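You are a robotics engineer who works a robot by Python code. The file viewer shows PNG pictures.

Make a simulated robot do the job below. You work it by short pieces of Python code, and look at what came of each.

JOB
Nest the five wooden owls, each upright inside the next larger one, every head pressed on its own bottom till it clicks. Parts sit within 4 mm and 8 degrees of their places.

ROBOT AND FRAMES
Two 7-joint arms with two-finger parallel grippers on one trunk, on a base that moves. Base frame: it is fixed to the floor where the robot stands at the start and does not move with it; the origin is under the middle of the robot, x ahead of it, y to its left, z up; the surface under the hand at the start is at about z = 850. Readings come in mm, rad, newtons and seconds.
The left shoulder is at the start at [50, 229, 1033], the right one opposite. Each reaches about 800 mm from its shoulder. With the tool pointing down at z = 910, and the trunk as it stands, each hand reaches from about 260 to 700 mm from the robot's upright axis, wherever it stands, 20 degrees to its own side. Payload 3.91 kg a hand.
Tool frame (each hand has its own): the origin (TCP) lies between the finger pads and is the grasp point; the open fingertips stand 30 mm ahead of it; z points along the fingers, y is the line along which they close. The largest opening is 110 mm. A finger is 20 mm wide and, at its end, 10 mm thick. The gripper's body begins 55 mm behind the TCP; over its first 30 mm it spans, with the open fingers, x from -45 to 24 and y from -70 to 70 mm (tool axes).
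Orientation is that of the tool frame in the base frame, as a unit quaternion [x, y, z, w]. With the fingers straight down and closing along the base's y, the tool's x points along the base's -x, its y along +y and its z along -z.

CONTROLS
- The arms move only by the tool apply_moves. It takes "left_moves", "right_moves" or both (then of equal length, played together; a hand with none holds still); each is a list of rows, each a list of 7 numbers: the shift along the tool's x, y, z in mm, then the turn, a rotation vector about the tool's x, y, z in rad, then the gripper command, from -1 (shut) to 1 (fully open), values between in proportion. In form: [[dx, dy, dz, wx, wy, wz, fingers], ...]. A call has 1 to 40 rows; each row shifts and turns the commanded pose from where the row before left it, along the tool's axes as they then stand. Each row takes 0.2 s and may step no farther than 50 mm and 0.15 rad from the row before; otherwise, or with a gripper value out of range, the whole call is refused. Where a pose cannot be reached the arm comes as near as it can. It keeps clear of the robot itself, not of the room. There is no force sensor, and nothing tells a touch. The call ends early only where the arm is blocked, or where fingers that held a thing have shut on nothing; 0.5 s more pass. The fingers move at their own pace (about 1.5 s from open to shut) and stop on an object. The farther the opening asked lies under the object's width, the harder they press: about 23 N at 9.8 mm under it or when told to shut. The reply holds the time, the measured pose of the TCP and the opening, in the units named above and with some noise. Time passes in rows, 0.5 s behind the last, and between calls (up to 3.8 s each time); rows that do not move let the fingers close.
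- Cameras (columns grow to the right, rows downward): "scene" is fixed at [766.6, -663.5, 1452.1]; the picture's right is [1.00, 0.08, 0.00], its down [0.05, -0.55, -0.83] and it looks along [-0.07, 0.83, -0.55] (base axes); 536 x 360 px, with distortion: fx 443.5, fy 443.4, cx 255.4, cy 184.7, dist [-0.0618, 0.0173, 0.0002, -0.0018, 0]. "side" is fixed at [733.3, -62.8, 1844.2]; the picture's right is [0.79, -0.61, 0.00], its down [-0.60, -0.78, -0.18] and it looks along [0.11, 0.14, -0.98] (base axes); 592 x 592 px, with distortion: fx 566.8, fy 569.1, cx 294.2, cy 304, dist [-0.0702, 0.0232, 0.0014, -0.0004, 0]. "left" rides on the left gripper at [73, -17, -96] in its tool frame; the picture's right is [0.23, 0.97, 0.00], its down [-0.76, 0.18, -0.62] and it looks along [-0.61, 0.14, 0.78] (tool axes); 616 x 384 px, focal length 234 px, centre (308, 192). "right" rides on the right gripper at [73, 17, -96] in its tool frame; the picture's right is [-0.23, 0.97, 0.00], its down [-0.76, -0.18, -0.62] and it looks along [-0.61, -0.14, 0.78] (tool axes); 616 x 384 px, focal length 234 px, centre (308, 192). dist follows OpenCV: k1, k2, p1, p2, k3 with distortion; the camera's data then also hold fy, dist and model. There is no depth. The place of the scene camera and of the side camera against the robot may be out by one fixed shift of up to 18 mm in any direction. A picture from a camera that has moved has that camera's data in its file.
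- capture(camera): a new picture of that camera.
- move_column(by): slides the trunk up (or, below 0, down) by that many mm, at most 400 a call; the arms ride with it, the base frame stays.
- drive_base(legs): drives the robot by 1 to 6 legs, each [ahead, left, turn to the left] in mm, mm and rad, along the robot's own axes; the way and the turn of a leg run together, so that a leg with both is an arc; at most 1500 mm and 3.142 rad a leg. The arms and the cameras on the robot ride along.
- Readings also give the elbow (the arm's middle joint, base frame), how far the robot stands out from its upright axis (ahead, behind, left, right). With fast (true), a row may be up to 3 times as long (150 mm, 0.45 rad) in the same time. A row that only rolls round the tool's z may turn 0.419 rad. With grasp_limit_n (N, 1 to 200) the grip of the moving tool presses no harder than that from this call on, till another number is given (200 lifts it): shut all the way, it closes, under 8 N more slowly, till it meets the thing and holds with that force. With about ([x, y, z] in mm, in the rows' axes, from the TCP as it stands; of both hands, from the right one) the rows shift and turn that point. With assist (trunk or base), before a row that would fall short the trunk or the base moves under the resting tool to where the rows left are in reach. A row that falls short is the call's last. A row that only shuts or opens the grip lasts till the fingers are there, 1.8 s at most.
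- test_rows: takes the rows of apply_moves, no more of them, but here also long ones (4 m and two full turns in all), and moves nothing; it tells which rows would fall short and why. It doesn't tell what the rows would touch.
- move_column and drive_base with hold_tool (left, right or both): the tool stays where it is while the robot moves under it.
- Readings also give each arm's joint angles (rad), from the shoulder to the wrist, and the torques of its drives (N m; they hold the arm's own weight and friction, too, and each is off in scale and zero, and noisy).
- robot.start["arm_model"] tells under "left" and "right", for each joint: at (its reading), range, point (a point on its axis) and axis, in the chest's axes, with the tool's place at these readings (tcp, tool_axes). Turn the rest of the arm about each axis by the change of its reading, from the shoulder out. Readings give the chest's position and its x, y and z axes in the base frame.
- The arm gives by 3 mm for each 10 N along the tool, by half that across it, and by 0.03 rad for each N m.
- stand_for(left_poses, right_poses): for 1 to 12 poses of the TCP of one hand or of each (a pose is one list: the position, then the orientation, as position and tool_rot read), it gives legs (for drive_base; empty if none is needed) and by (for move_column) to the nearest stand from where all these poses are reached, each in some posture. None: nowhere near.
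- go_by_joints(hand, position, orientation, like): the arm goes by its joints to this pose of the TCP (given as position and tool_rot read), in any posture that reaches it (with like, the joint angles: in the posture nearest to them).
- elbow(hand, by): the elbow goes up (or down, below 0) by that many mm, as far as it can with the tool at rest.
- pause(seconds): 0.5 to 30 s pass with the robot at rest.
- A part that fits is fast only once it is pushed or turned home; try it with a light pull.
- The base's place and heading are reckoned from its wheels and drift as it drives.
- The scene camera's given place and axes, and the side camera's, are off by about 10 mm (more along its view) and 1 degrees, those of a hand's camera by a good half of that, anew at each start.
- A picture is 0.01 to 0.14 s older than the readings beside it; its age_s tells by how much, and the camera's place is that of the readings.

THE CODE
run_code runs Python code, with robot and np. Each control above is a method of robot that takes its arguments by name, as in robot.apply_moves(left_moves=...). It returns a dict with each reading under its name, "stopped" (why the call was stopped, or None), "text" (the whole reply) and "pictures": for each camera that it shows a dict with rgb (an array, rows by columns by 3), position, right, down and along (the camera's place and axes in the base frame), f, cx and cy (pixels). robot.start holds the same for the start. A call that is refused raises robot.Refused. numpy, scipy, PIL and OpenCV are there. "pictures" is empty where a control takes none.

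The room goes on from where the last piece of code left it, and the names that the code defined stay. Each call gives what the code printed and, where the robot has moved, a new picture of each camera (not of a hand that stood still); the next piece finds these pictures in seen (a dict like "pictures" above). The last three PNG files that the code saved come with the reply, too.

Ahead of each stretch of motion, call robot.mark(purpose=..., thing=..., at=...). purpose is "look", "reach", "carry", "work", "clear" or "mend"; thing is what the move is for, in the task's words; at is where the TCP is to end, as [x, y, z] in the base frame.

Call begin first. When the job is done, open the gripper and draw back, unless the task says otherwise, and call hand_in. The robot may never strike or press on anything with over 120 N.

Request:
begin()

```text
The code runs in /workdir/runs/start0.
t: 0.0
left_position: [509.0, 245.7, 1156.7]
left_tool_rot: [-0.001, 1.0, 0.001, 0.0]
left_width: 109.8
left_joint angles: [2.274, 0.504, -1.798, 0.981, -1.115, 2.011, -2.632]
left_joint torques: [11.97, -2.36, 5.21, -2.86, 0.05, -0.12, -0.07]
left_elbow: [264.0, 362.2, 1212.0]
right_position: [398.2, -125.0, 1109.0]
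right_tool_rot: [-0.001, 1.0, 0.0, 0.0]
right_width: 110.0
right_joint angles: [2.046, 0.541, -1.325, 1.62, -1.096, 2.011, -1.902]
right_joint torques: [10.49, -0.87, 5.75, -0.3, -0.2, 0.11, -0.09]
right_elbow: [294.4, -371.7, 1165.0]
trunk travel left (down, up): [-253.0, 250.0]
robot x, y, heading: [2.7, -2.0, 0.002]
stands out: [556.0, 295.0, 428.0, 439.0]
chest position: [-0.4, 1.1, 1032.7]
chest axes: [[1.0, 0.0, 0.0], [0.0, 1.0, 0.0], [0.0, 0.0, 1.0]]
at 0 s; pictures: scene, right, left, side
```

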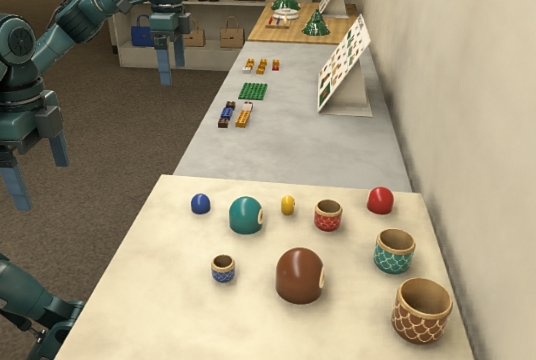

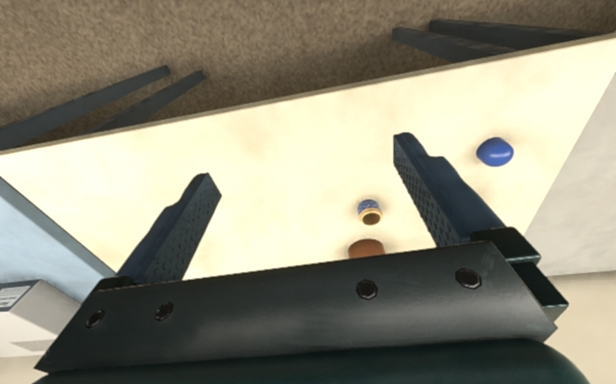

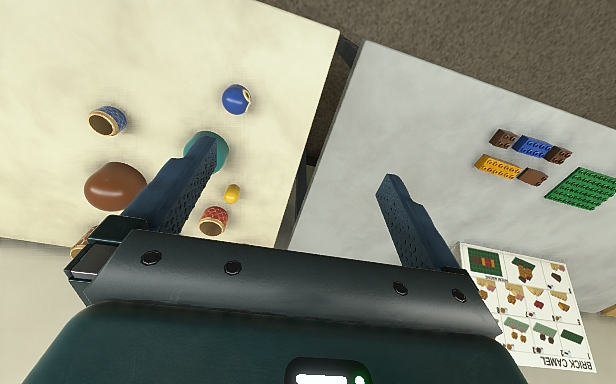

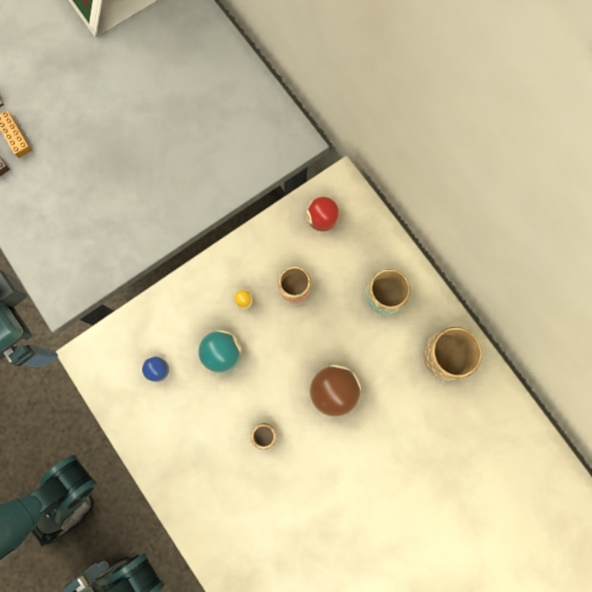

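```python
import cv2, json
from PIL import Image
S=robot.start
print(S.keys())
for k,v in S['pictures'].items():
    print(k,{a:(b if a!='rgb' else b.shape) for a,b in v.items()})
print(json.dumps(S['arm_model'],default=lambda x:np.asarray(x).tolist()))
def crop(rgb,box,s,name):
    x0,y0,x1,y1=box
    im=cv2.resize(np.ascontiguousarray(rgb[y0:y1,x0:x1]),None,fx=s,fy=s,interpolation=cv2.INTER_CUBIC)
    Image.fromarray(im).save(name)
P=S['pictures']
crop(P['scene']['rgb'],(170,170,480,360),4,'a.png')
crop(P['side']['rgb'],(120,180,500,470),3,'b.png')
crop(P['left']['rgb'],(50,60,300,270),4,'c.png')
```

```text
dict_keys(['stopped', 'text', 't', 'left_position', 'left_tool_rot', 'left_width', 'left_joint angles', 'left_joint torques', 'left_elbow', 'right_position', 'right_tool_rot', 'right_width', 'right_joint angles', 'right_joint torques', 'right_elbow', 'trunk travel left (down, up)', 'robot x, y, heading', 'stands out', 'chest position', 'chest axes', 'pictures', 'arm_model'])
scene {'position': array([ 766.6, -663.5, 1452.1]), 'right': array([0.9964, 0.0848, 0.    ]), 'down': array([ 0.0468, -0.5496, -0.8341]), 'along': array([-0.0708,  0.8311, -0.5516]), 'f': 443.5, 'cx': 255.4, 'cy': 184.7, 'fy': 443.4, 'dist': array([-0.0618,  0.0173,  0.0002, -0.0018,  0.    ]), 'model': 'radial', 'age_s': 0.035, 'rgb': (360, 536, 3)}
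right {'position': array([ 324.1, -108. , 1207.3]), 'right': array([0.226 , 0.9741, 0.0011]), 'down': array([ 0.7622, -0.1775,  0.6226]), 'along': array([ 0.6066, -0.1398, -0.7826]), 'f': 234.1, 'cx': 308.0, 'cy': 192.0, 'age_s': 0.047, 'rgb': (384, 616, 3)}
left {'position': array([ 436.3,  229.5, 1252.9]), 'right': array([-2.289e-01,  9.734e-01, -9.000e-04]), 'down': array([0.7615, 0.1797, 0.6227]), 'along': array([ 0.6063,  0.1418, -0.7824]), 'f': 234.1, 'cx': 308.0, 'cy': 192.0, 'age_s': 0.037, 'rgb': (384, 616, 3)}
side {'position': array([ 733.3,  -62.8, 1844.2]), 'right': array([ 0.7886, -0.6149,  0.    ]), 'down': array([-0.6049, -0.7758, -0.1795]), 'along': array([ 0.1104,  0.1416, -0.9838]), 'f': 566.8, 'cx': 294.2, 'cy': 304.0, 'fy': 569.1, 'dist': array([-0.0702,  0.0232,  0.0014, -0.0004,  0.    ]), 'model': 'radial', 'age_s': 0.036, 'rgb': (592, 592, 3)}
{"left": {"at": [2.27434, 0.50423, -1.79786, 0.98157, -1.11579, 2.00992, -2.63161], "range": [[-1.15192, 2.96706], [-0.40143, 2.56563], [-2.56563, 2.56563], [0.03491, 2.51327], [-2.86234, 2.86234], [-2.00713, 2.00713], [-3.00197, 3.00197]], "point": [[50.0, 164.6, 0.0], [50.0, 229.0, 0.0], [112.1, 273.9, 52.7], [267.1, 361.7, 178.3], [348.4, 336.9, 227.0], [509.7, 247.0, 313.8], [509.7, 246.9, 258.8]], "axis": [[0.0, -1.0, 0.0], [-0.647, 0.0, 0.7625], [-0.6677, -0.4831, -0.5665], [0.5474, 0.1971, -0.8133], [-0.7905, 0.4408, -0.4252], [0.4873, 0.8732, -0.0008], [0.0003, 0.0007, 1.0]], "slides": [false, false, false, false, false, false, false], "tcp": [509.6, 246.8, 123.8], "tool_axes": [[-1.0, -0.001, 0.0003], [-0.001, 1.0, -0.0007], [-0.0003, -0.0007, -1.0]]}, "right": {"at": [2.04518, 0.54053, -1.3247, 1.61932, -1.09676, 2.00992, -1.90241], "range": [[-1.15192, 2.96706], [-0.40143, 2.56563], [-2.56563, 2.56563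], [0.03491, 2.51327], [-2.86234, 2.86234], [-2.00713, 2.00713], [-3.00197, 3.00197]], "point": [[50.0, -164.6, 0.0], [50.0, -229.0, 0.0], [120.9, -276.9, 36.4], [293.1, -371.9, 130.3], [337.0, -299.2, 179.4], [397.3, -124.7, 266.1], [397.3, -124.7, 211.1]], "axis": [[0.0, -1.0, 0.0], [0.4568, 0.0, -0.8896], [0.7628, -0.5145, 0.3917], [-0.5545, -0.2088, 0.8056], [0.2954, 0.8556, 0.4251], [-0.9453, 0.3261, 0.0006], [-0.0006, 0.0001, -1.0]], "slides": [false, false, false, false, false, false, false], "tcp": [397.2, -124.6, 76.1], "tool_axes": [[-1.0, 0.0005, 0.0006], [0.0005, 1.0, 0.0001], [-0.0006, 0.0001, -1.0]]}}
at 0 s; pictures: a.png, b.png, c.png
```

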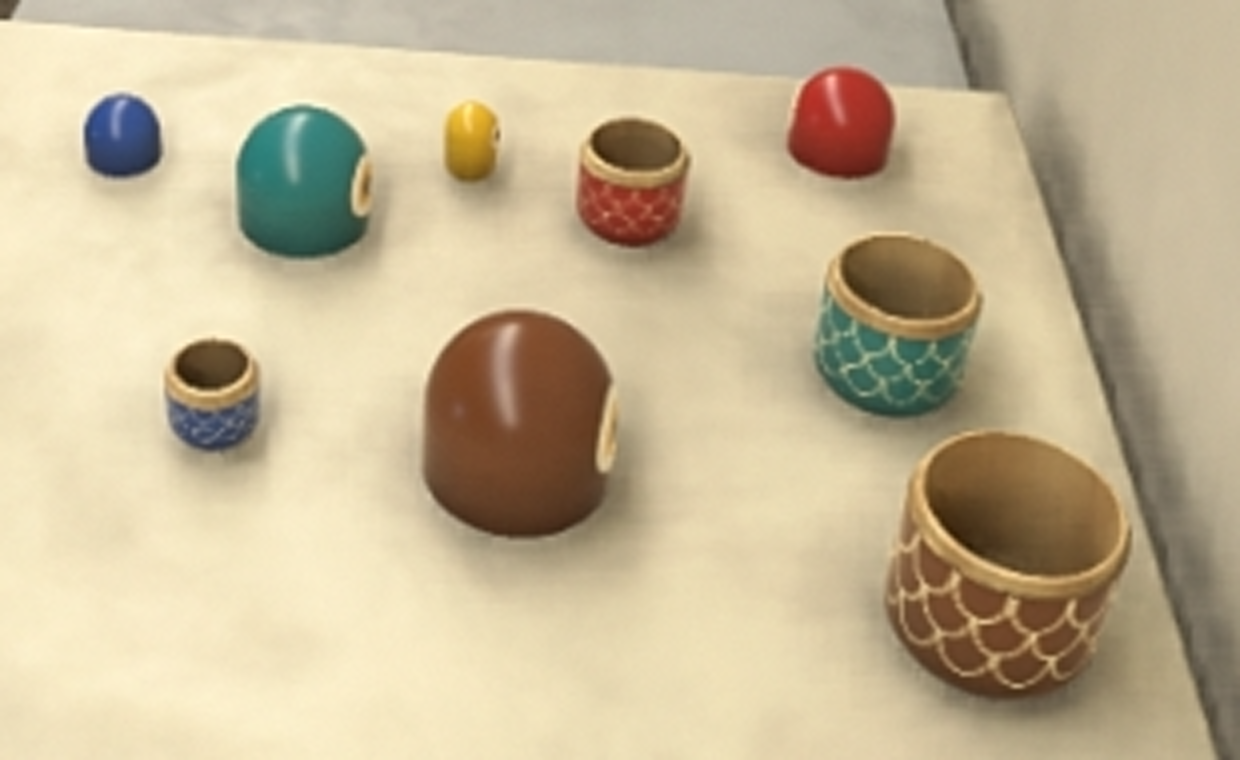

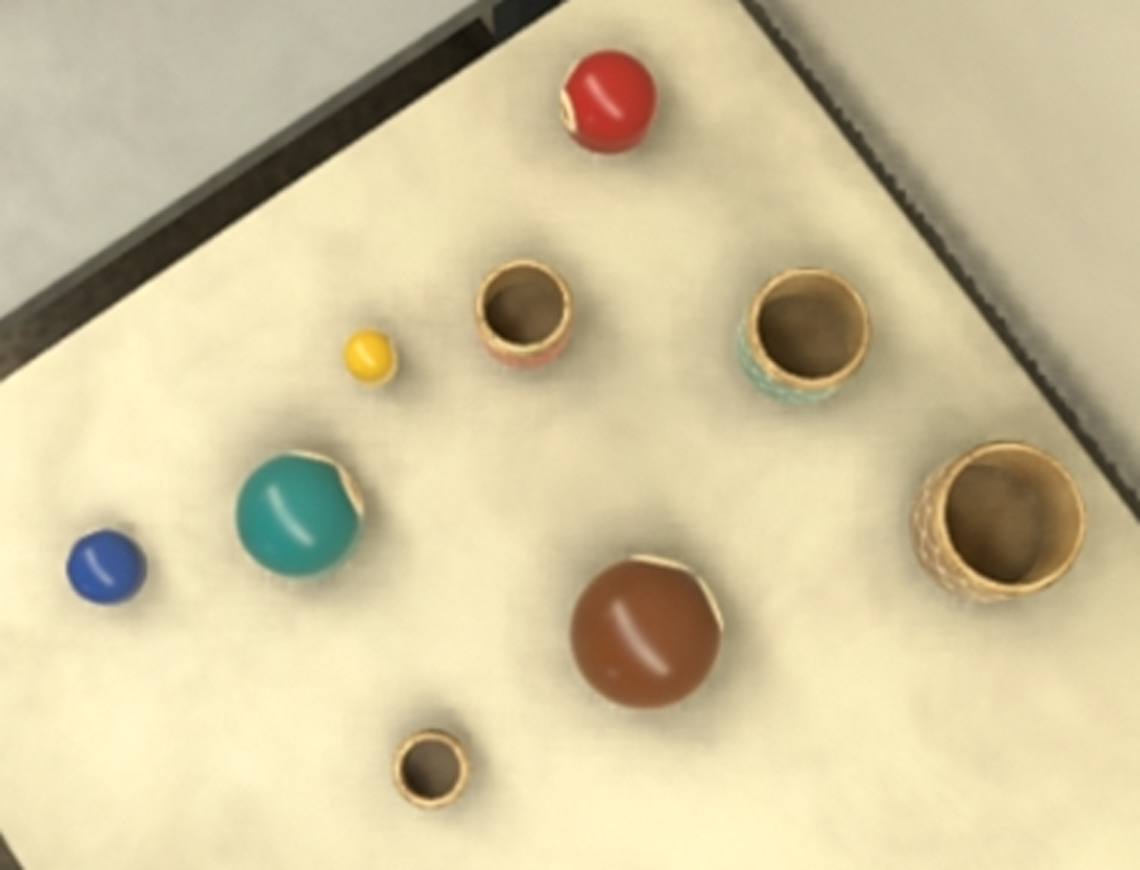

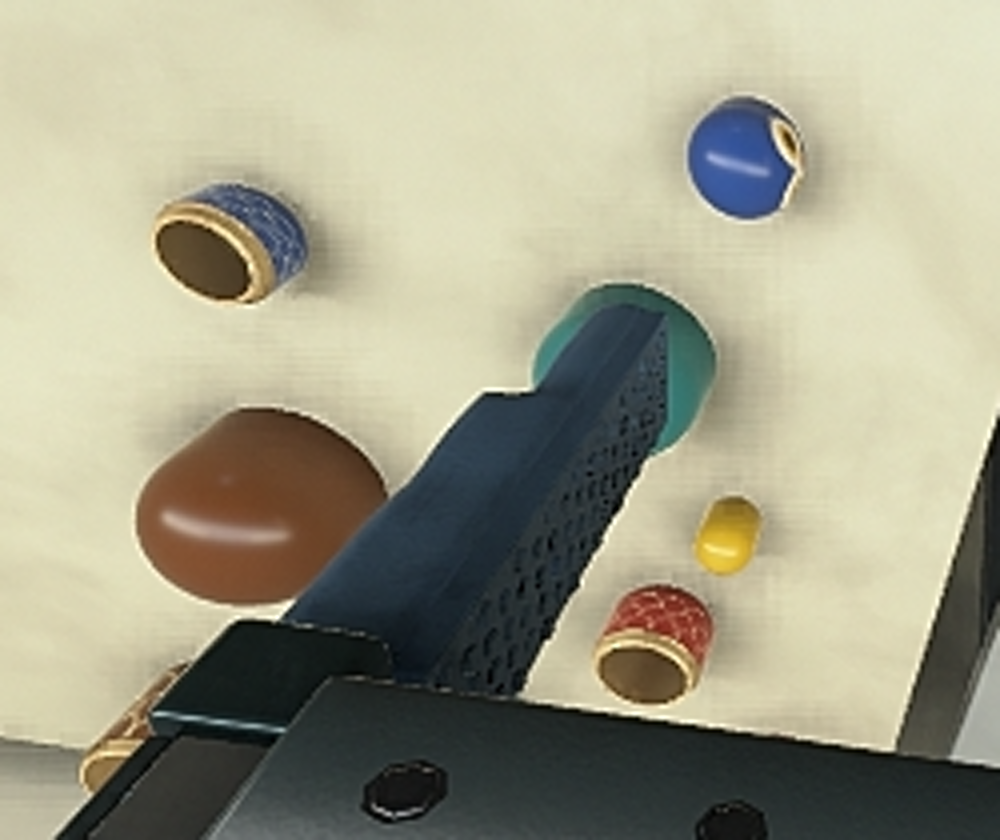

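```python
from scipy.spatial.transform import Rotation as Rot
from scipy.optimize import least_squares
def camK(c):
    K=np.array([[c['f'],0,c['cx']],[0,c.get('fy',c['f']),c['cy']],[0,0,1.]])
    d=np.array(c.get('dist',np.zeros(5)),float)
    return K,d
def camR(c):
    R=np.array([c['right'],c['down'],c['along']],float)
    u,_,vt=np.linalg.svd(R); return u@vt
def proj(c,X):
    X=np.atleast_2d(np.asarray(X,float)); K,d=camK(c)
    q=(X-c['position'])@camR(c).T
    x=q[:,0]/q[:,2]; y=q[:,1]/q[:,2]; r2=x*x+y*y
    k=1+d[0]*r2+d[1]*r2*r2+d[4]*r2**3
    xd=x*k+2*d[2]*x*y+d[3]*(r2+2*x*x); yd=y*k+d[2]*(r2+2*y*y)+2*d[3]*x*y
    return np.c_[K[0,0]*xd+K[0,2],K[1,1]*yd+K[1,2]]
def ray(c,uv):
    K,d=camK(c)
    p=cv2.undistortPoints(np.array(uv,float).reshape(-1,1,2),K,d).reshape(-1,2)
    v=np.c_[p,np.ones(len(p))]@camR(c)
    return v/np.linalg.norm(v,axis=1,keepdims=True)
def onz(c,uv,z):
    v=ray(c,uv); t=(z-c['position'][2])/v[:,2]
    return c['position']+v*t[:,None]
def tri(obs):
    A=np.zeros((3,3));b=np.zeros(3)
    for c,uv in obs:
        v=ray(c,uv)[0];M=np.eye(3)-np.outer(v,v);A+=M;b+=M@c['position']
    X=np.linalg.solve(A,b)
    return X,[np.round(proj(c,X)[0]-np.array(uv),1) for c,uv in obs]
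def A(x,y): return (170+(x+.5)/4-.5,170+(y+.5)/4-.5)
def B(x,y): return (120+(x+.5)/3-.5,180+(y+.5)/3-.5)
def C(x,y): return (50+(x+.5)/4-.5,60+(y+.5)/4-.5)
rims={'blue':(A(213,366),B(431,768),C(207,256)),'red':(A(636,145),B(525,306),C(646,674)),'teal':(A(905,279),B(810,328),None),'brown':(A(1021,507),B(1009,518),None)}
for k,(a,b,c) in rims.items():
    print(k,tri([(P['scene'],a),(P['side'],b)]))
    if c: print('   with left',tri([(P['scene'],a),(P['side'],b),(P['left'],c)]), tri([(P['side'],b),(P['left'],c)]), tri([(P['scene'],a),(P['left'],c)]))
print(tri([(P['right'],(370.5,216.5)),(P['left'],rims['blue'][2])]))
for k,uv in {'yellow':B(370,355),'blueH':B(106,567),'redH':B(608,101),'tealH':B(298,515),'brownH':B(646,633)}.items():
    print(k,onz(P['side'],uv,875))
print('corner',tri([(P['scene'],(162,175)),(P['side'],(57,351)),(P['left'],(339,30))]))
print('corner2',tri([(P['scene'],(421,193)),(P['side'],(346,156))]))
```

```text
blue (array([660.40112839, -67.87495846, 884.68827546]), [array([2.5, 0.1]), array([-2.,  2.])])
   with left (array([660.57415422, -66.8665541 , 883.3166207 ]), [array([2.7, 0.3]), array([-2.2,  1.4]), array([-0.8, -0.4])]) (array([663.89369373, -67.97106214, 879.78363428]), [array([-0.1,  0.6]), array([0.6, 0.5])]) (array([657.90453388, -65.74024408, 884.05295457]), [array([ 1.3, -0.5]), array([-0.9, -1.6])])
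red (array([860.31433206, 103.24469519, 898.61705039]), [array([ 1.6, -0.1]), array([-1.6,  1.2])])
   with left (array([861.08672539, 106.12186278, 896.09725012]), [array([1.8, 0.1]), array([-2.3, -0. ]), array([-1. , -0.4])]) (array([865.32592745, 105.72124993, 892.50991605]), [array([-0.2, -0.9]), array([-0.6, -0.4])]) (array([858.65966901, 108.00461097, 896.60778923]), [array([ 0.6, -0.7]), array([-0.2, -0.9])])
teal (array([979.38691297,  -6.85522838, 907.71251098]), [array([ 1.1, -0.1]), array([-1.1,  0.7])])
brown (array([ 997.11501069, -156.63533149,  916.72384152]), [array([ 0.7, -0. ]), array([-0.5,  0.3])])
(array([658.47925658, -62.66034668, 886.76763495]), [array([-0. ,  0.2]), array([ 0.2, -0.2])])
yellow [[778.21437427 139.89167878 875.        ]]
blueH [[585.50618276 134.8387351  875.        ]]
redH [[983.20402978 175.57429452 875.        ]]
tealH [[689.8824015   91.18754573 875.        ]]
brownH [[805.19751558 -82.99616423 875.        ]]
corner (array([452.30121535, 276.76158667, 843.51516217]), [array([2.7, 0.4]), array([-3.5,  1.5]), array([-1.3, -0.9])])
corner2 (array([1093.89535665,  243.2863036 ,  849.17280203]), [array([ 0.8, -0.1]), array([-0.8,  0.5])])
at 0 s; pictures: none, as the robot has not moved
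```

```python
def gam(im,g=0.6): return (255*(im/255.)**g).astype(np.uint8)
crop(gam(P['scene']['rgb']),(0,0,268,360),3,'a.png')
crop(gam(P['side']['rgb']),(0,250,250,592),3,'b.png')
crop(gam(P['right']['rgb']),(0,0,616,384),2,'c.png')
print('edge side',onz(P['side'],[(57,351),(204,591)],848))
print('edge right',onz(P['right'],[(0,154),(308,95),(615,37)],848))
print('legs',onz(P['right'],[(167,68),(203,72),(393,32),(432,22)],0))
def toolR(yaw,tilt):
    # fingers down, leaned forward by tilt, then yawed about z
    R0=np.array([[-1,0,0],[0,1,0],[0,0,-1.]])
    return Rot.from_euler('z',yaw,degrees=True).as_matrix()@Rot.from_euler('y',-tilt,degrees=True).as_matrix()@R0
def pose(p,yaw,tilt): return list(map(float,p))+list(map(float,Rot.from_matrix(toolR(yaw,tilt)).as_quat()))
print(toolR(0,30))
pts={'yellow':(778,140),'blueB':(660,-66),'blueH':(585,135),'redB':(861,105),'redH':(983,176),'tealB':(979,-7),'tealH':(690,91),'brownB':(997,-157),'brownH':(805,-83)}
for tilt in (0,20,30,45,60):
    ps=[pose((x,y,950),0,tilt) for x,y in pts.values()]
    for h in ('left','right'):
        try: print(tilt,h,robot.stand_for(**{h+'_poses':ps}).get('text'))
        except Exception as e: print(tilt,h,'ERR',e)
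```

```text
edge side [[ 460.11387512  273.62947579  848.        ]
 [ 430.32103983 -207.78972828  848.        ]]
edge right [[ 399.4443144  -673.34330131  848.        ]
 [ 424.52067333 -130.88651288  848.        ]
 [ 444.03303668  269.9255045   848.        ]]
legs [[ 396.56593945 -794.12017753    0.        ]
 [ 449.60588302 -640.08324257    0.        ]
 [ 491.80138401  227.09032693    0.        ]
 [ 493.19053086  386.10248141    0.        ]]
[[-0.8660254  0.         0.5      ]
 [ 0.         1.         0.       ]
 [-0.5        0.        -0.8660254]]
0 left legs: None
by: None
0 right legs: [[225.0, -75.0, 0.0], [0.0, 0.0, 1.571]]
by: 0.0
20 left legs: [[225.0, 0.0, 0.0], [0.0, 0.0, -1.571]]
by: -100.0
20 right legs: [[225.0, 0.0, 0.0], [0.0, 0.0, 1.047]]
by: -100.0
30 left legs: [[150.0, -75.0, 0.0], [0.0, 0.0, -1.047]]
by: -100.0
30 right legs: [[225.0, -75.0, 0.0], [0.0, 0.0, 1.047]]
by: -100.0
45 left legs: [[225.0, 0.0, 0.0], [0.0, 0.0, -1.571]]
by: -200.0
45 right legs: [[225.0, -75.0, 0.0], [0.0, 0.0, 1.571]]
by: -200.0
60 left legs: [[150.0, -75.0, 0.0], [0.0, 0.0, -1.047]]
by: 200.0
60 right legs: [[150.0, 75.0, 0.0], [0.0, 0.0, 1.047]]
by: 200.0
at 0 s; pictures: scene, side, a.png, b.png, c.png
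```

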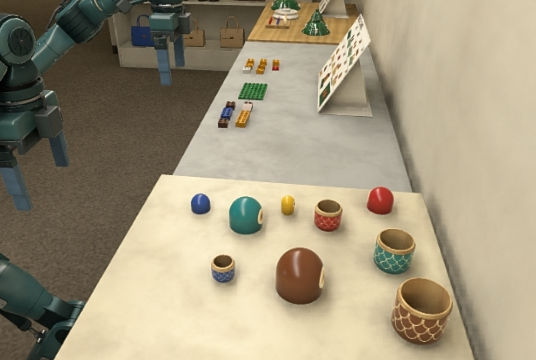

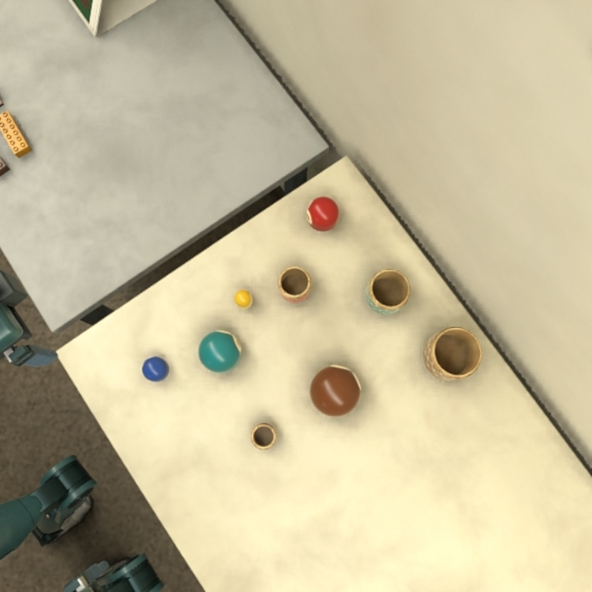

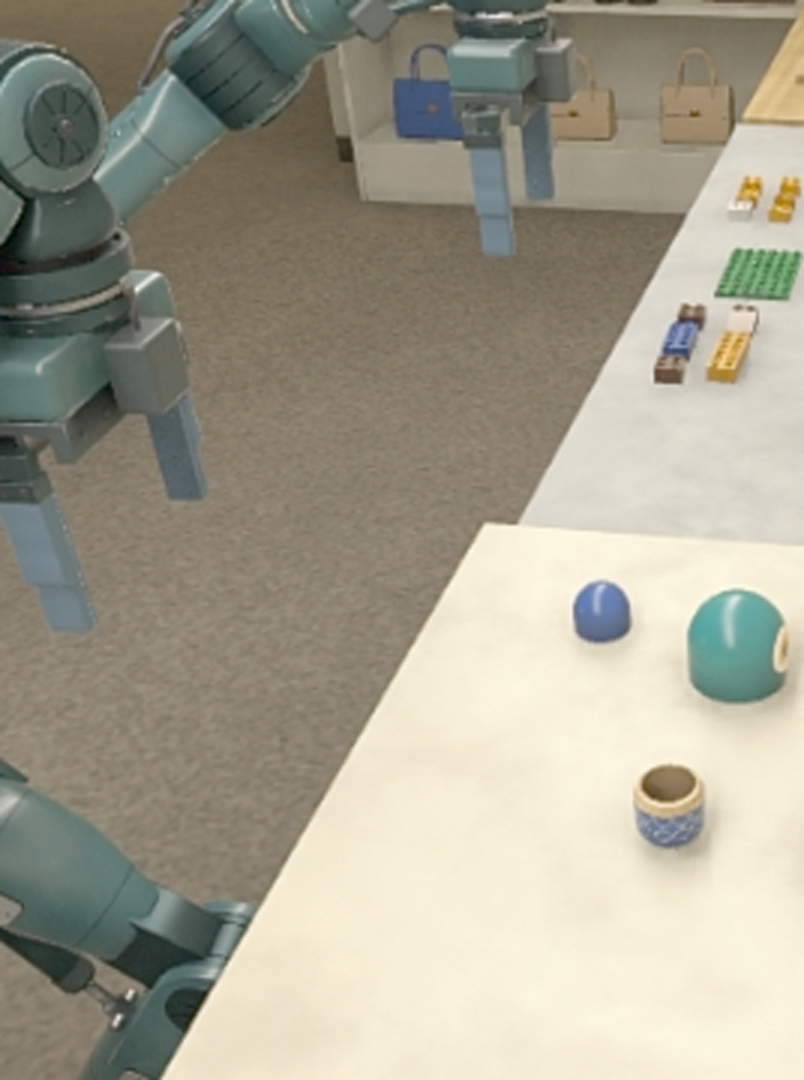

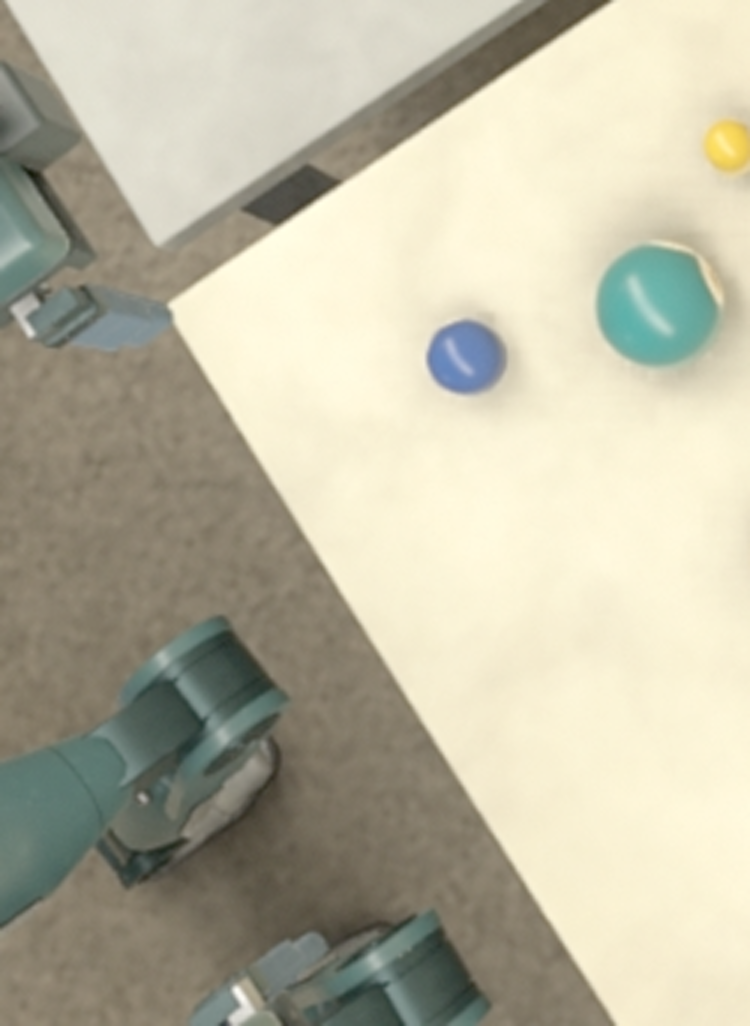

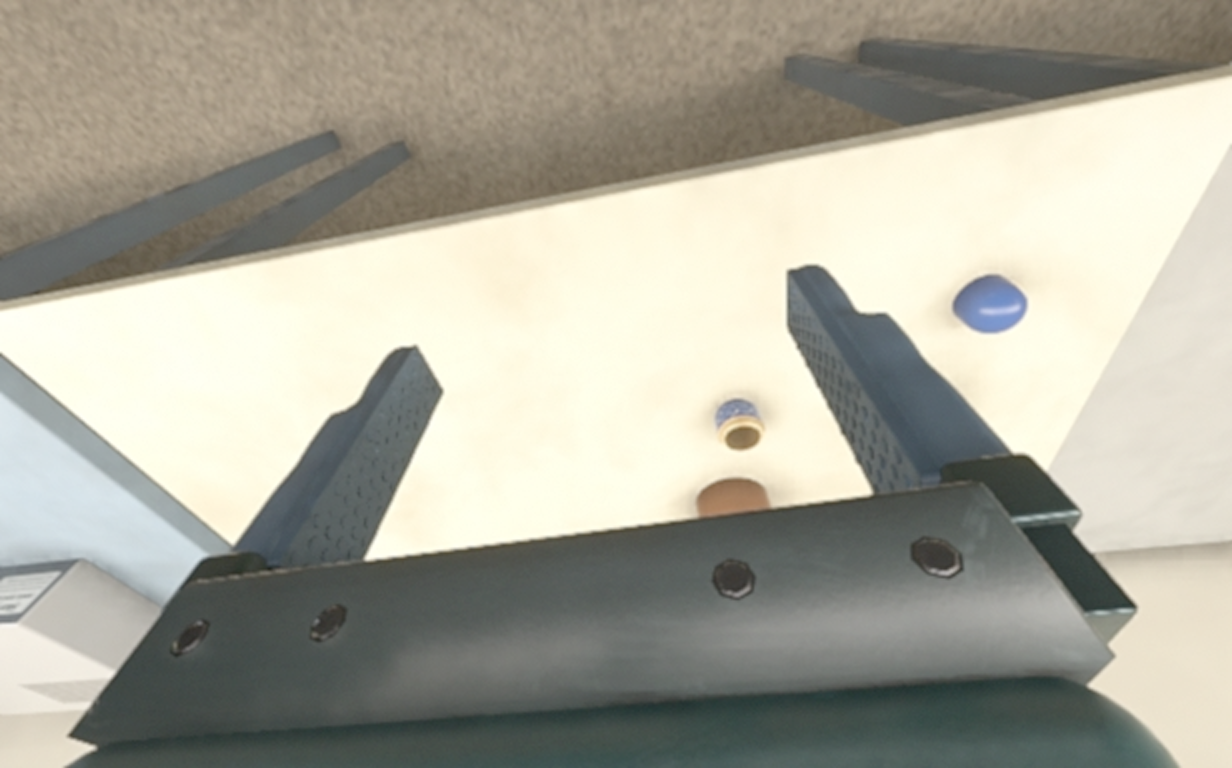

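```python
print('knee',tri([(P['scene'],(77,303)),(P['side'],(60,462))]))
print('knee band',tri([(P['scene'],(50,296)),(P['side'],(33,499))]))
for z in (300,400,500): print(z,onz(P['side'],[(73,456),(96,483),(145,554),(163,585)],z).round())
AM=S['arm_model']
def fk(hand,q):
    m=AM[hand]; R=np.eye(3); t=np.zeros(3); pts=[]; axs=[]
    for i in range(7):
        a=np.array(m['axis'][i]); a=a/np.linalg.norm(a); p=np.array(m['point'][i])
        pts.append(R@p+t); axs.append(R@a)
        Ri=Rot.from_rotvec(a*(q[i]-m['at'][i])).as_matrix()
        t=R@(p-Ri@p)+t; R=R@Ri
    return R@np.array(m['tcp'])+t, R@np.array(m['tool_axes']).T, np.array(pts), np.array(axs)
def ik(hand,p,R,q0=None,margin=0.1):
    m=AM[hand]; rg=np.array(m['range']); lo=rg[:,0]+margin; hi=rg[:,1]-margin
    q=np.clip(np.array(m['at'] if q0 is None else q0,float),lo,hi); mid=(lo+hi)/2
    for it in range(120):
        pp,RR,pts,axs=fk(hand,q)
        e=np.r_[(p-pp)/300,Rot.from_matrix(R@RR.T).as_rotvec()]
        J=np.r_[np.cross(axs,pp-pts).T/300,axs.T]
        Ji=J.T@np.linalg.inv(J@J.T+1e-3*np.eye(6))
        g=-((q-mid)/((hi-lo)/2))**5*0.1*(it<80)
        dq=Ji@e+(np.eye(7)-Ji@J)@g
        dq*=min(1,0.3/np.abs(dq).max())
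        q=np.clip(q+dq,lo,hi)
        if it>85 and np.linalg.norm(e)<1e-3: break
    return q,np.linalg.norm(e[:3])*300,np.linalg.norm(e[3:]),pts
p,R,pp,_=fk('left',S['left_joint angles']);print(p,np.linalg.norm(pp[3]-pp[1]),np.linalg.norm(pp[5]-pp[3]))
for e in (0.035,0.3,0.6,2.2,2.5):
    q=np.array(S['left_joint angles']);q[3]=e;pp=fk('left',q)[2];print(e,np.linalg.norm(pp[5]-pp[1]))
def avg(cam,n=6):
    L=[robot.capture(camera=cam) for i in range(n)]
    c=dict(L[-1]['pictures'][cam]); c['rgb']=np.mean([l['pictures'][cam]['rgb'].astype(np.float32) for l in L],0)
    return c,L
import time
t0=time.time();c,L=avg('left',4);print(time.time()-t0)
for l in L: print(l['text'][:600]); print(l['pictures']['left']['position'],l['pictures']['left']['along'])
```

```text
knee (array([186.07434985, 177.4452142 , 445.53283002]), [array([6.6, 0.2]), array([-5.2,  6.4])])
knee band (array([125.35201963, 139.12888767, 510.66247108]), [array([2.6, 0.2]), array([-2.1,  2.5])])
300 [[ 187.  199.  300.]
 [ 197.  104.  300.]
 [ 196. -121.  300.]
 [ 188. -211.  300.]]
400 [[ 222.  182.  400.]
 [ 231.   93.  400.]
 [ 231. -117.  400.]
 [ 223. -202.  400.]]
500 [[ 258.  165.  500.]
 [ 266.   82.  500.]
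 [ 266. -113.  500.]
 [ 259. -192.  500.]]
[509.46615756 246.8026809  123.68039359] 310.6969422284868 300.61786493470527
0.035 610.6099985166757
0.3 609.135812672595
0.6 594.5924850707986
2.2 312.4911095039669
2.5 230.52564635942278
1.7581181526184082
taken
[ 436.3  229.5 1252.9] [ 0.6063  0.1418 -0.7824]
taken
[ 436.3  229.5 1252.9] [ 0.6063  0.1418 -0.7824]
taken
[ 436.3  229.5 1252.9] [ 0.6063  0.1418 -0.7824]
taken
[ 436.3  229.5 1252.9] [ 0.6063  0.1418 -0.7824]
at 0 s; pictures: none, as the robot has not moved
```

```python
I0={k:avg(k,10)[0] for k in ('scene','side','left','right')}
def u8(x): return np.clip(x,0,255).astype(np.uint8)
def tile(c,centers,half,s,name,cols=3):
    ts=[]
    for (u,v),h in zip(centers,half):
        M=np.array([[2*h/s,0,u-h],[0,2*h/s,v-h]],np.float32)
        ts.append(cv2.warpAffine(np.float32(c['rgb']),M,(s,s),flags=cv2.INTER_CUBIC|cv2.WARP_INVERSE_MAP))
    while len(ts)%cols: ts.append(ts[0]*0)
    Image.fromarray(u8(np.vstack([np.hstack(ts[i:i+cols]) for i in range(0,len(ts),cols)]))).save(name)
tile(I0['scene'],[A(472,140),A(213,392),A(123,135),A(634,180),A(841,122),A(898,324),A(305,180),A(1010,562),A(520,422)],[16,20,16,22,20,28,25,40,36],400,'a.png')
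tile(I0['side'],[B(370,355),B(431,768),B(106,567),B(525,312),B(608,101),B(805,335),B(298,515),B(998,520),B(646,633)],[16,20,16,22,20,28,25,36,32],400,'b.png')
```

```text
at 0 s; pictures: a.png, b.png
```

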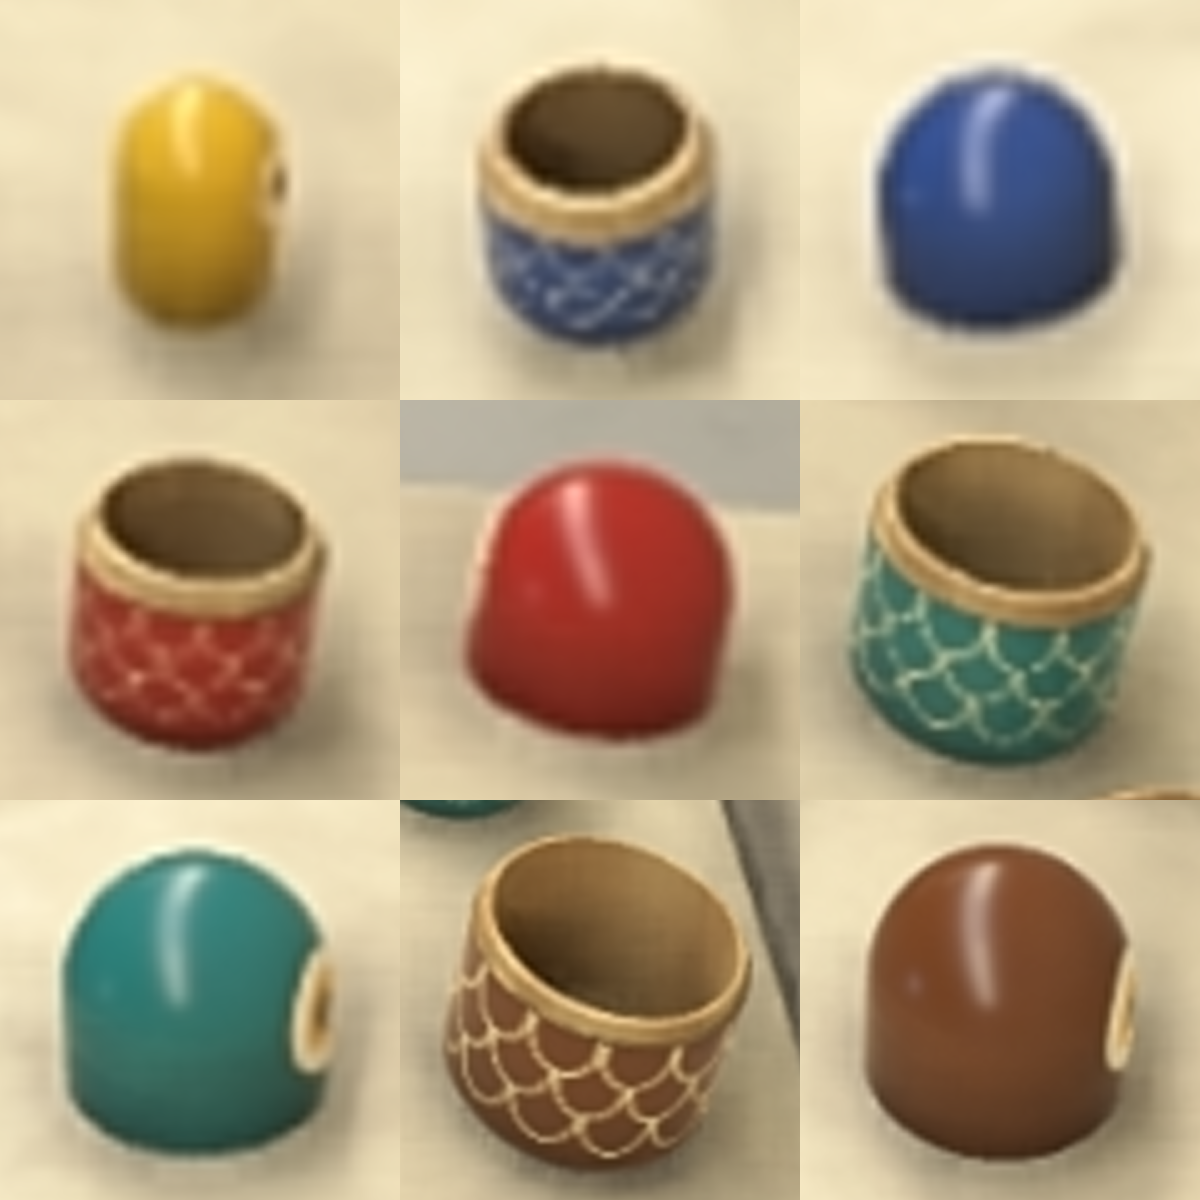

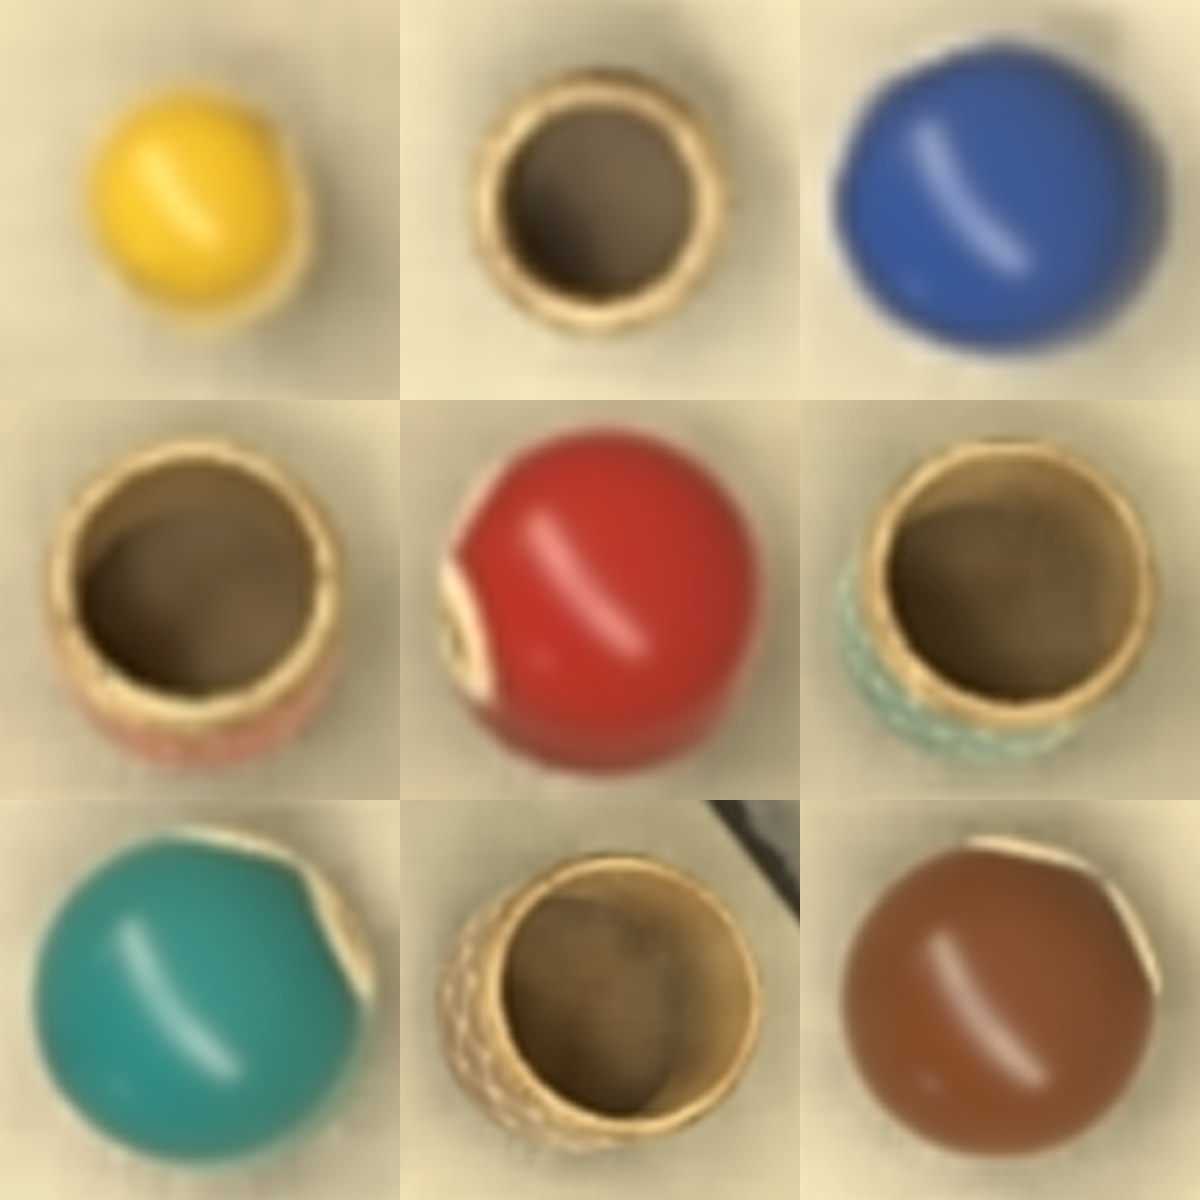

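```python
from scipy.ndimage import map_coordinates, gaussian_filter1d
def circ(o,r,ph): return np.c_[o[0]+r*np.cos(ph),o[1]+r*np.sin(ph),np.full(len(ph),o[2])]
def view(o,Cp):
    d=Cp[:2]-np.array(o[:2]); return np.arctan2(d[1],d[0]),np.linalg.norm(d)
def near_arc(o,r,Cp,n=24,frac=0.9):
    pc,D=view(o,Cp); a=np.arccos(min(r/D,0.999))*frac
    return circ(o,r,pc+np.linspace(-a,a,n))
def sides(o,r,z0,z1,Cp,n=8):
    pc,D=view(o,Cp); a=np.arccos(min(r/D,0.999)); zs=np.linspace(z0,z1,n)
    return [np.c_[np.full(n,o[0]+r*np.cos(pc+s*a)),np.full(n,o[1]+r*np.sin(pc+s*a)),zs] for s in (1,-1)]
def dome(o,r,hd,Cp,n=36):
    sc=np.array([r,r,hd]); c=(Cp-o)/sc; d=np.linalg.norm(c); w=c/d
    e1=np.cross([0,0,1.],w); e1/=np.linalg.norm(e1); e2=np.cross(w,e1)
    rho=np.sqrt(1-1/d**2); k=np.clip(-(w[2]/d)/(rho*e2[2]),-1,1); a=np.arccos(k)*0.98
    t=np.linspace(-a,a,n)
    return o+sc*(w/d+rho*(np.outer(np.sin(t),e1)+np.outer(np.cos(t),e2)))
def head_curves(o,R,H,hd,Cp):
    o=np.array(o,float); s=sides(o,R,o[2]+2,o[2]+H-hd,Cp)
    return {'dome':dome(o+[0,0,H-hd],R,hd,Cp),'foot':near_arc(o,R,Cp),'s0':s[0],'s1':s[1]}
def bottom_curves(o,R,Ri,H,lip,Cp,fil=3):
    o=np.array(o,float); s=sides(o,R,o[2]+9,o[2]+H-lip-2,Cp)
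    return {'rim':circ(o+[0,0,H],Ri,np.linspace(0,2*np.pi,40,endpoint=False)),'paint':near_arc(o+[0,0,H-lip],R,Cp,frac=.8),
            'base':near_arc(o+[0,0,fil*.3],R-fil*.3,Cp,frac=.75),'s0':s[0],'s1':s[1]}
def normals(uv):
    t=np.gradient(uv,axis=0); t/=np.linalg.norm(t,axis=1,keepdims=True)+1e-9
    return np.c_[t[:,1],-t[:,0]]
def find_edges(rgb,uv,n,w):
    s=np.arange(-w-1,w+1.01,.25); pts=uv[:,None,:]+n[:,None,:]*s[None,:,None]
    pr=np.stack([map_coordinates(rgb[...,k],[pts[...,1],pts[...,0]],order=1,mode='nearest') for k in range(3)],-1)
    g=np.linalg.norm(gaussian_filter1d(pr,2.4,axis=1,order=1,mode='nearest'),axis=2)*4
    gw=g*np.exp(-.5*(s/(w*1.0))**2)
    ismax=np.zeros_like(g,bool); ismax[:,1:-1]=(g[:,1:-1]>=g[:,:-2])&(g[:,1:-1]>g[:,2:])
    gw=gw*ismax*(np.abs(s)<=w); i=np.clip(gw.argmax(1),1,len(s)-2); r=np.arange(len(uv))
    a,b,c=g[r,i-1],g[r,i],g[r,i+1]; off=s[i]+.25*.5*(a-c)/(a-2*b+c-1e-9)
    ok=(gw.max(1)>8)&(uv[:,0]>3)&(uv[:,1]>3)&(uv[:,0]<rgb.shape[1]-4)&(uv[:,1]<rgb.shape[0]-4)
    return uv+n*off[:,None],ok
def adj(c,d):
    c=dict(c); R=camR(c)@Rot.from_rotvec(np.array(d[3:6])/1000).as_matrix().T
    c['position']=c['position']+np.array(d[:3]); c['right'],c['down'],c['along']=R; return c
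cols=['blue','red','teal','brown']
par={'zt':np.array([848.]),'lip':np.array([6.]),'fil':np.array([5.]),
 'blueB':np.array([660.5,-66.5]),'redB':np.array([861,105.]),'tealB':np.array([979.4,-6.9]),'brownB':np.array([997,-156.6]),
 'blueH':np.array([583,136.]),'redH':np.array([981,175.]),'tealH':np.array([687,92.]),'brownH':np.array([802,-82.]),'yellowH':np.array([775,141.]),
 'blue':np.array([21.5,16,36,42,21.]),'red':np.array([27,22,47,54,27.]),'teal':np.array([34,29,59,68,34.]),'brown':np.array([41.5,36.5,69,82,41.]),'yellow':np.array([14,0,0,45,14.])}
for k in I0: par['c_'+k]=np.zeros(6)
def part_curves(par,name,Cp,o=None):
    R,Ri,Hb,Hh,hd=par[name[:-1]]
    if o is None: o=np.r_[par[name],par['zt']]
    if name[-1]=='H':
        cv=head_curves(o,R,Hh,hd,Cp)
        if name=='yellowH': cv['foot']=near_arc(o+[0,0,1.2],R-1.2,Cp,frac=.75)
        return cv
    return bottom_curves(o,R,Ri,Hb,par['lip'][0],Cp,par['fil'][0]*R/30)
def solve(par,free,model,imgs,prior,ws,fs=0.3,masks={},wt={}):
    # model(par) -> {(img,part,curve):uv}
    par={k:np.array(v,float) for k,v in par.items()}
    def unpack(x):
        p=dict(par);i=0
        for k in free: n=len(par[k]);p[k]=x[i:i+n];i+=n
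        return p
    for w in ws:
        M=model(par);E={}
        for k,uv in M.items():
            n=normals(uv);e,ok=find_edges(imgs[k[0]]['rgb'],uv,n,w)
            if k[0] in masks: ok&=map_coordinates(masks[k[0]].astype(np.float32),[uv[:,1],uv[:,0]],order=0,mode='nearest')<.5
            sp=np.linalg.norm(np.gradient(uv,axis=0),axis=1)
            E[k]=(e,n,ok,np.sqrt(np.clip(sp/2,0,1))*wt.get(k[2],1)*wt.get(k[0],1))
        def res(x):
            p=unpack(x);M=model(p)
            r=np.concatenate([(((M[k]-e)*n).sum(1))[ok] for k,(e,n,ok,_) in E.items()])
            W=np.concatenate([v[3][v[2]] for v in E.values()])
            r=np.sign(r)*np.sqrt(np.log1p((r/fs)**2))*W
            return np.r_[r,prior(p)]
        sol=least_squares(res,np.concatenate([par[k] for k in free]),max_nfev=12,diff_step=None)
        par=unpack(sol.x)
    M=model(par);st={k:(((M[k]-e)*n).sum(1))[ok] for k,(e,n,ok,_) in E.items()}
    return par,M,E,st,sol
allp=['yellowH']+[c+s for c in cols for s in 'BH']
vis0={'scene':allp,'side':allp,'left':['blueB','blueH','yellowH','redB','brownH'],'right':['blueB','blueH']}
def model0(p):
    M={}
    for k,names in vis0.items():
        c=adj(I0[k],p['c_'+k])
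        for nm in names:
            for cn,X in part_curves(p,nm,c['position']).items():
                if k=='side' and cn not in('rim','dome'): continue
                M[k,nm,cn]=proj(c,X)
    return M
def prior0(p):
    r=[p['c_'+k]/(np.array([12,12,12,12,12,12.])*(1 if k in('scene','side') else .35)) for k in I0]
    r+=[[(p[c][4]-p[c][0])/3] for c in cols+['yellow']]+[p['yellow'][1:3]]
    return np.concatenate(r)
par['c_scene'][0]=3;par['c_side'][:2]=[-3,1]
t0=time.time()
par,M,E,st,sol=solve(par,list(par),model0,I0,prior0,[4,3,2,1.5])
print(time.time()-t0)
np.set_printoptions(precision=2,suppress=True,linewidth=150)
for k,v in par.items(): print(k,v)
def overlay(c,M,key,box,s,name,E=None):
    x0,y0,x1,y1=box
    im=cv2.resize(u8(c['rgb'][y0:y1,x0:x1]),None,fx=s,fy=s,interpolation=cv2.INTER_CUBIC)
    for k,uv in M.items():
        if k[0]!=key: continue
        for j,q in enumerate((uv-[x0,y0]+.5)*s-.5):
            if np.all(np.isfinite(q)) and np.abs(q).max()<1e4: cv2.circle(im,(int(q[0]*16),int(q[1]*16)),20,(0,255,0) if E is None or E[k][2][j] else (255,0,255),-1,cv2.LINE_AA,4)
    Image.fromarray(im).save(name)
overlay(I0['scene'],M,'scene',(170,170,480,360),4,'a.png');overlay(I0['side'],M,'side',(120,180,500,470),3,'b.png');overlay(I0['left'],M,'left',(50,60,300,270),4,'c.png')
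```

```text
30.565874576568604
zt [845.75]
lip [8.05]
fil [7.17]
blueB [663.88 -62.85]
redB [865.35 109.79]
tealB [984.82  -2.58]
brownB [1000.67 -154.6 ]
blueH [582.56 144.73]
redH [989.92 183.44]
tealH [690.2   96.52]
brownH [804.65 -78.84]
yellowH [778.89 146.53]
blue [21.46 16.66 37.63 37.04 23.89]
red [27.88 23.47 49.61 51.3  28.12]
teal [35.37 30.42 62.06 65.38 35.35]
brown [42.04 37.58 74.78 80.89 42.5 ]
yellow [14.05 -0.    0.   43.56 13.49]
c_scene [ 3.91  6.3  -8.93  4.84 -4.06 -3.72]
c_side [-3.18  5.45  6.95 -1.44 -3.39 -4.33]
c_left [ 1.41 -0.75  0.89 10.03  1.26  1.74]
c_right [-1.47 -0.69 -0.63  0.94  2.31 -1.2 ]
at 0 s; pictures: a.png, b.png, c.png
```

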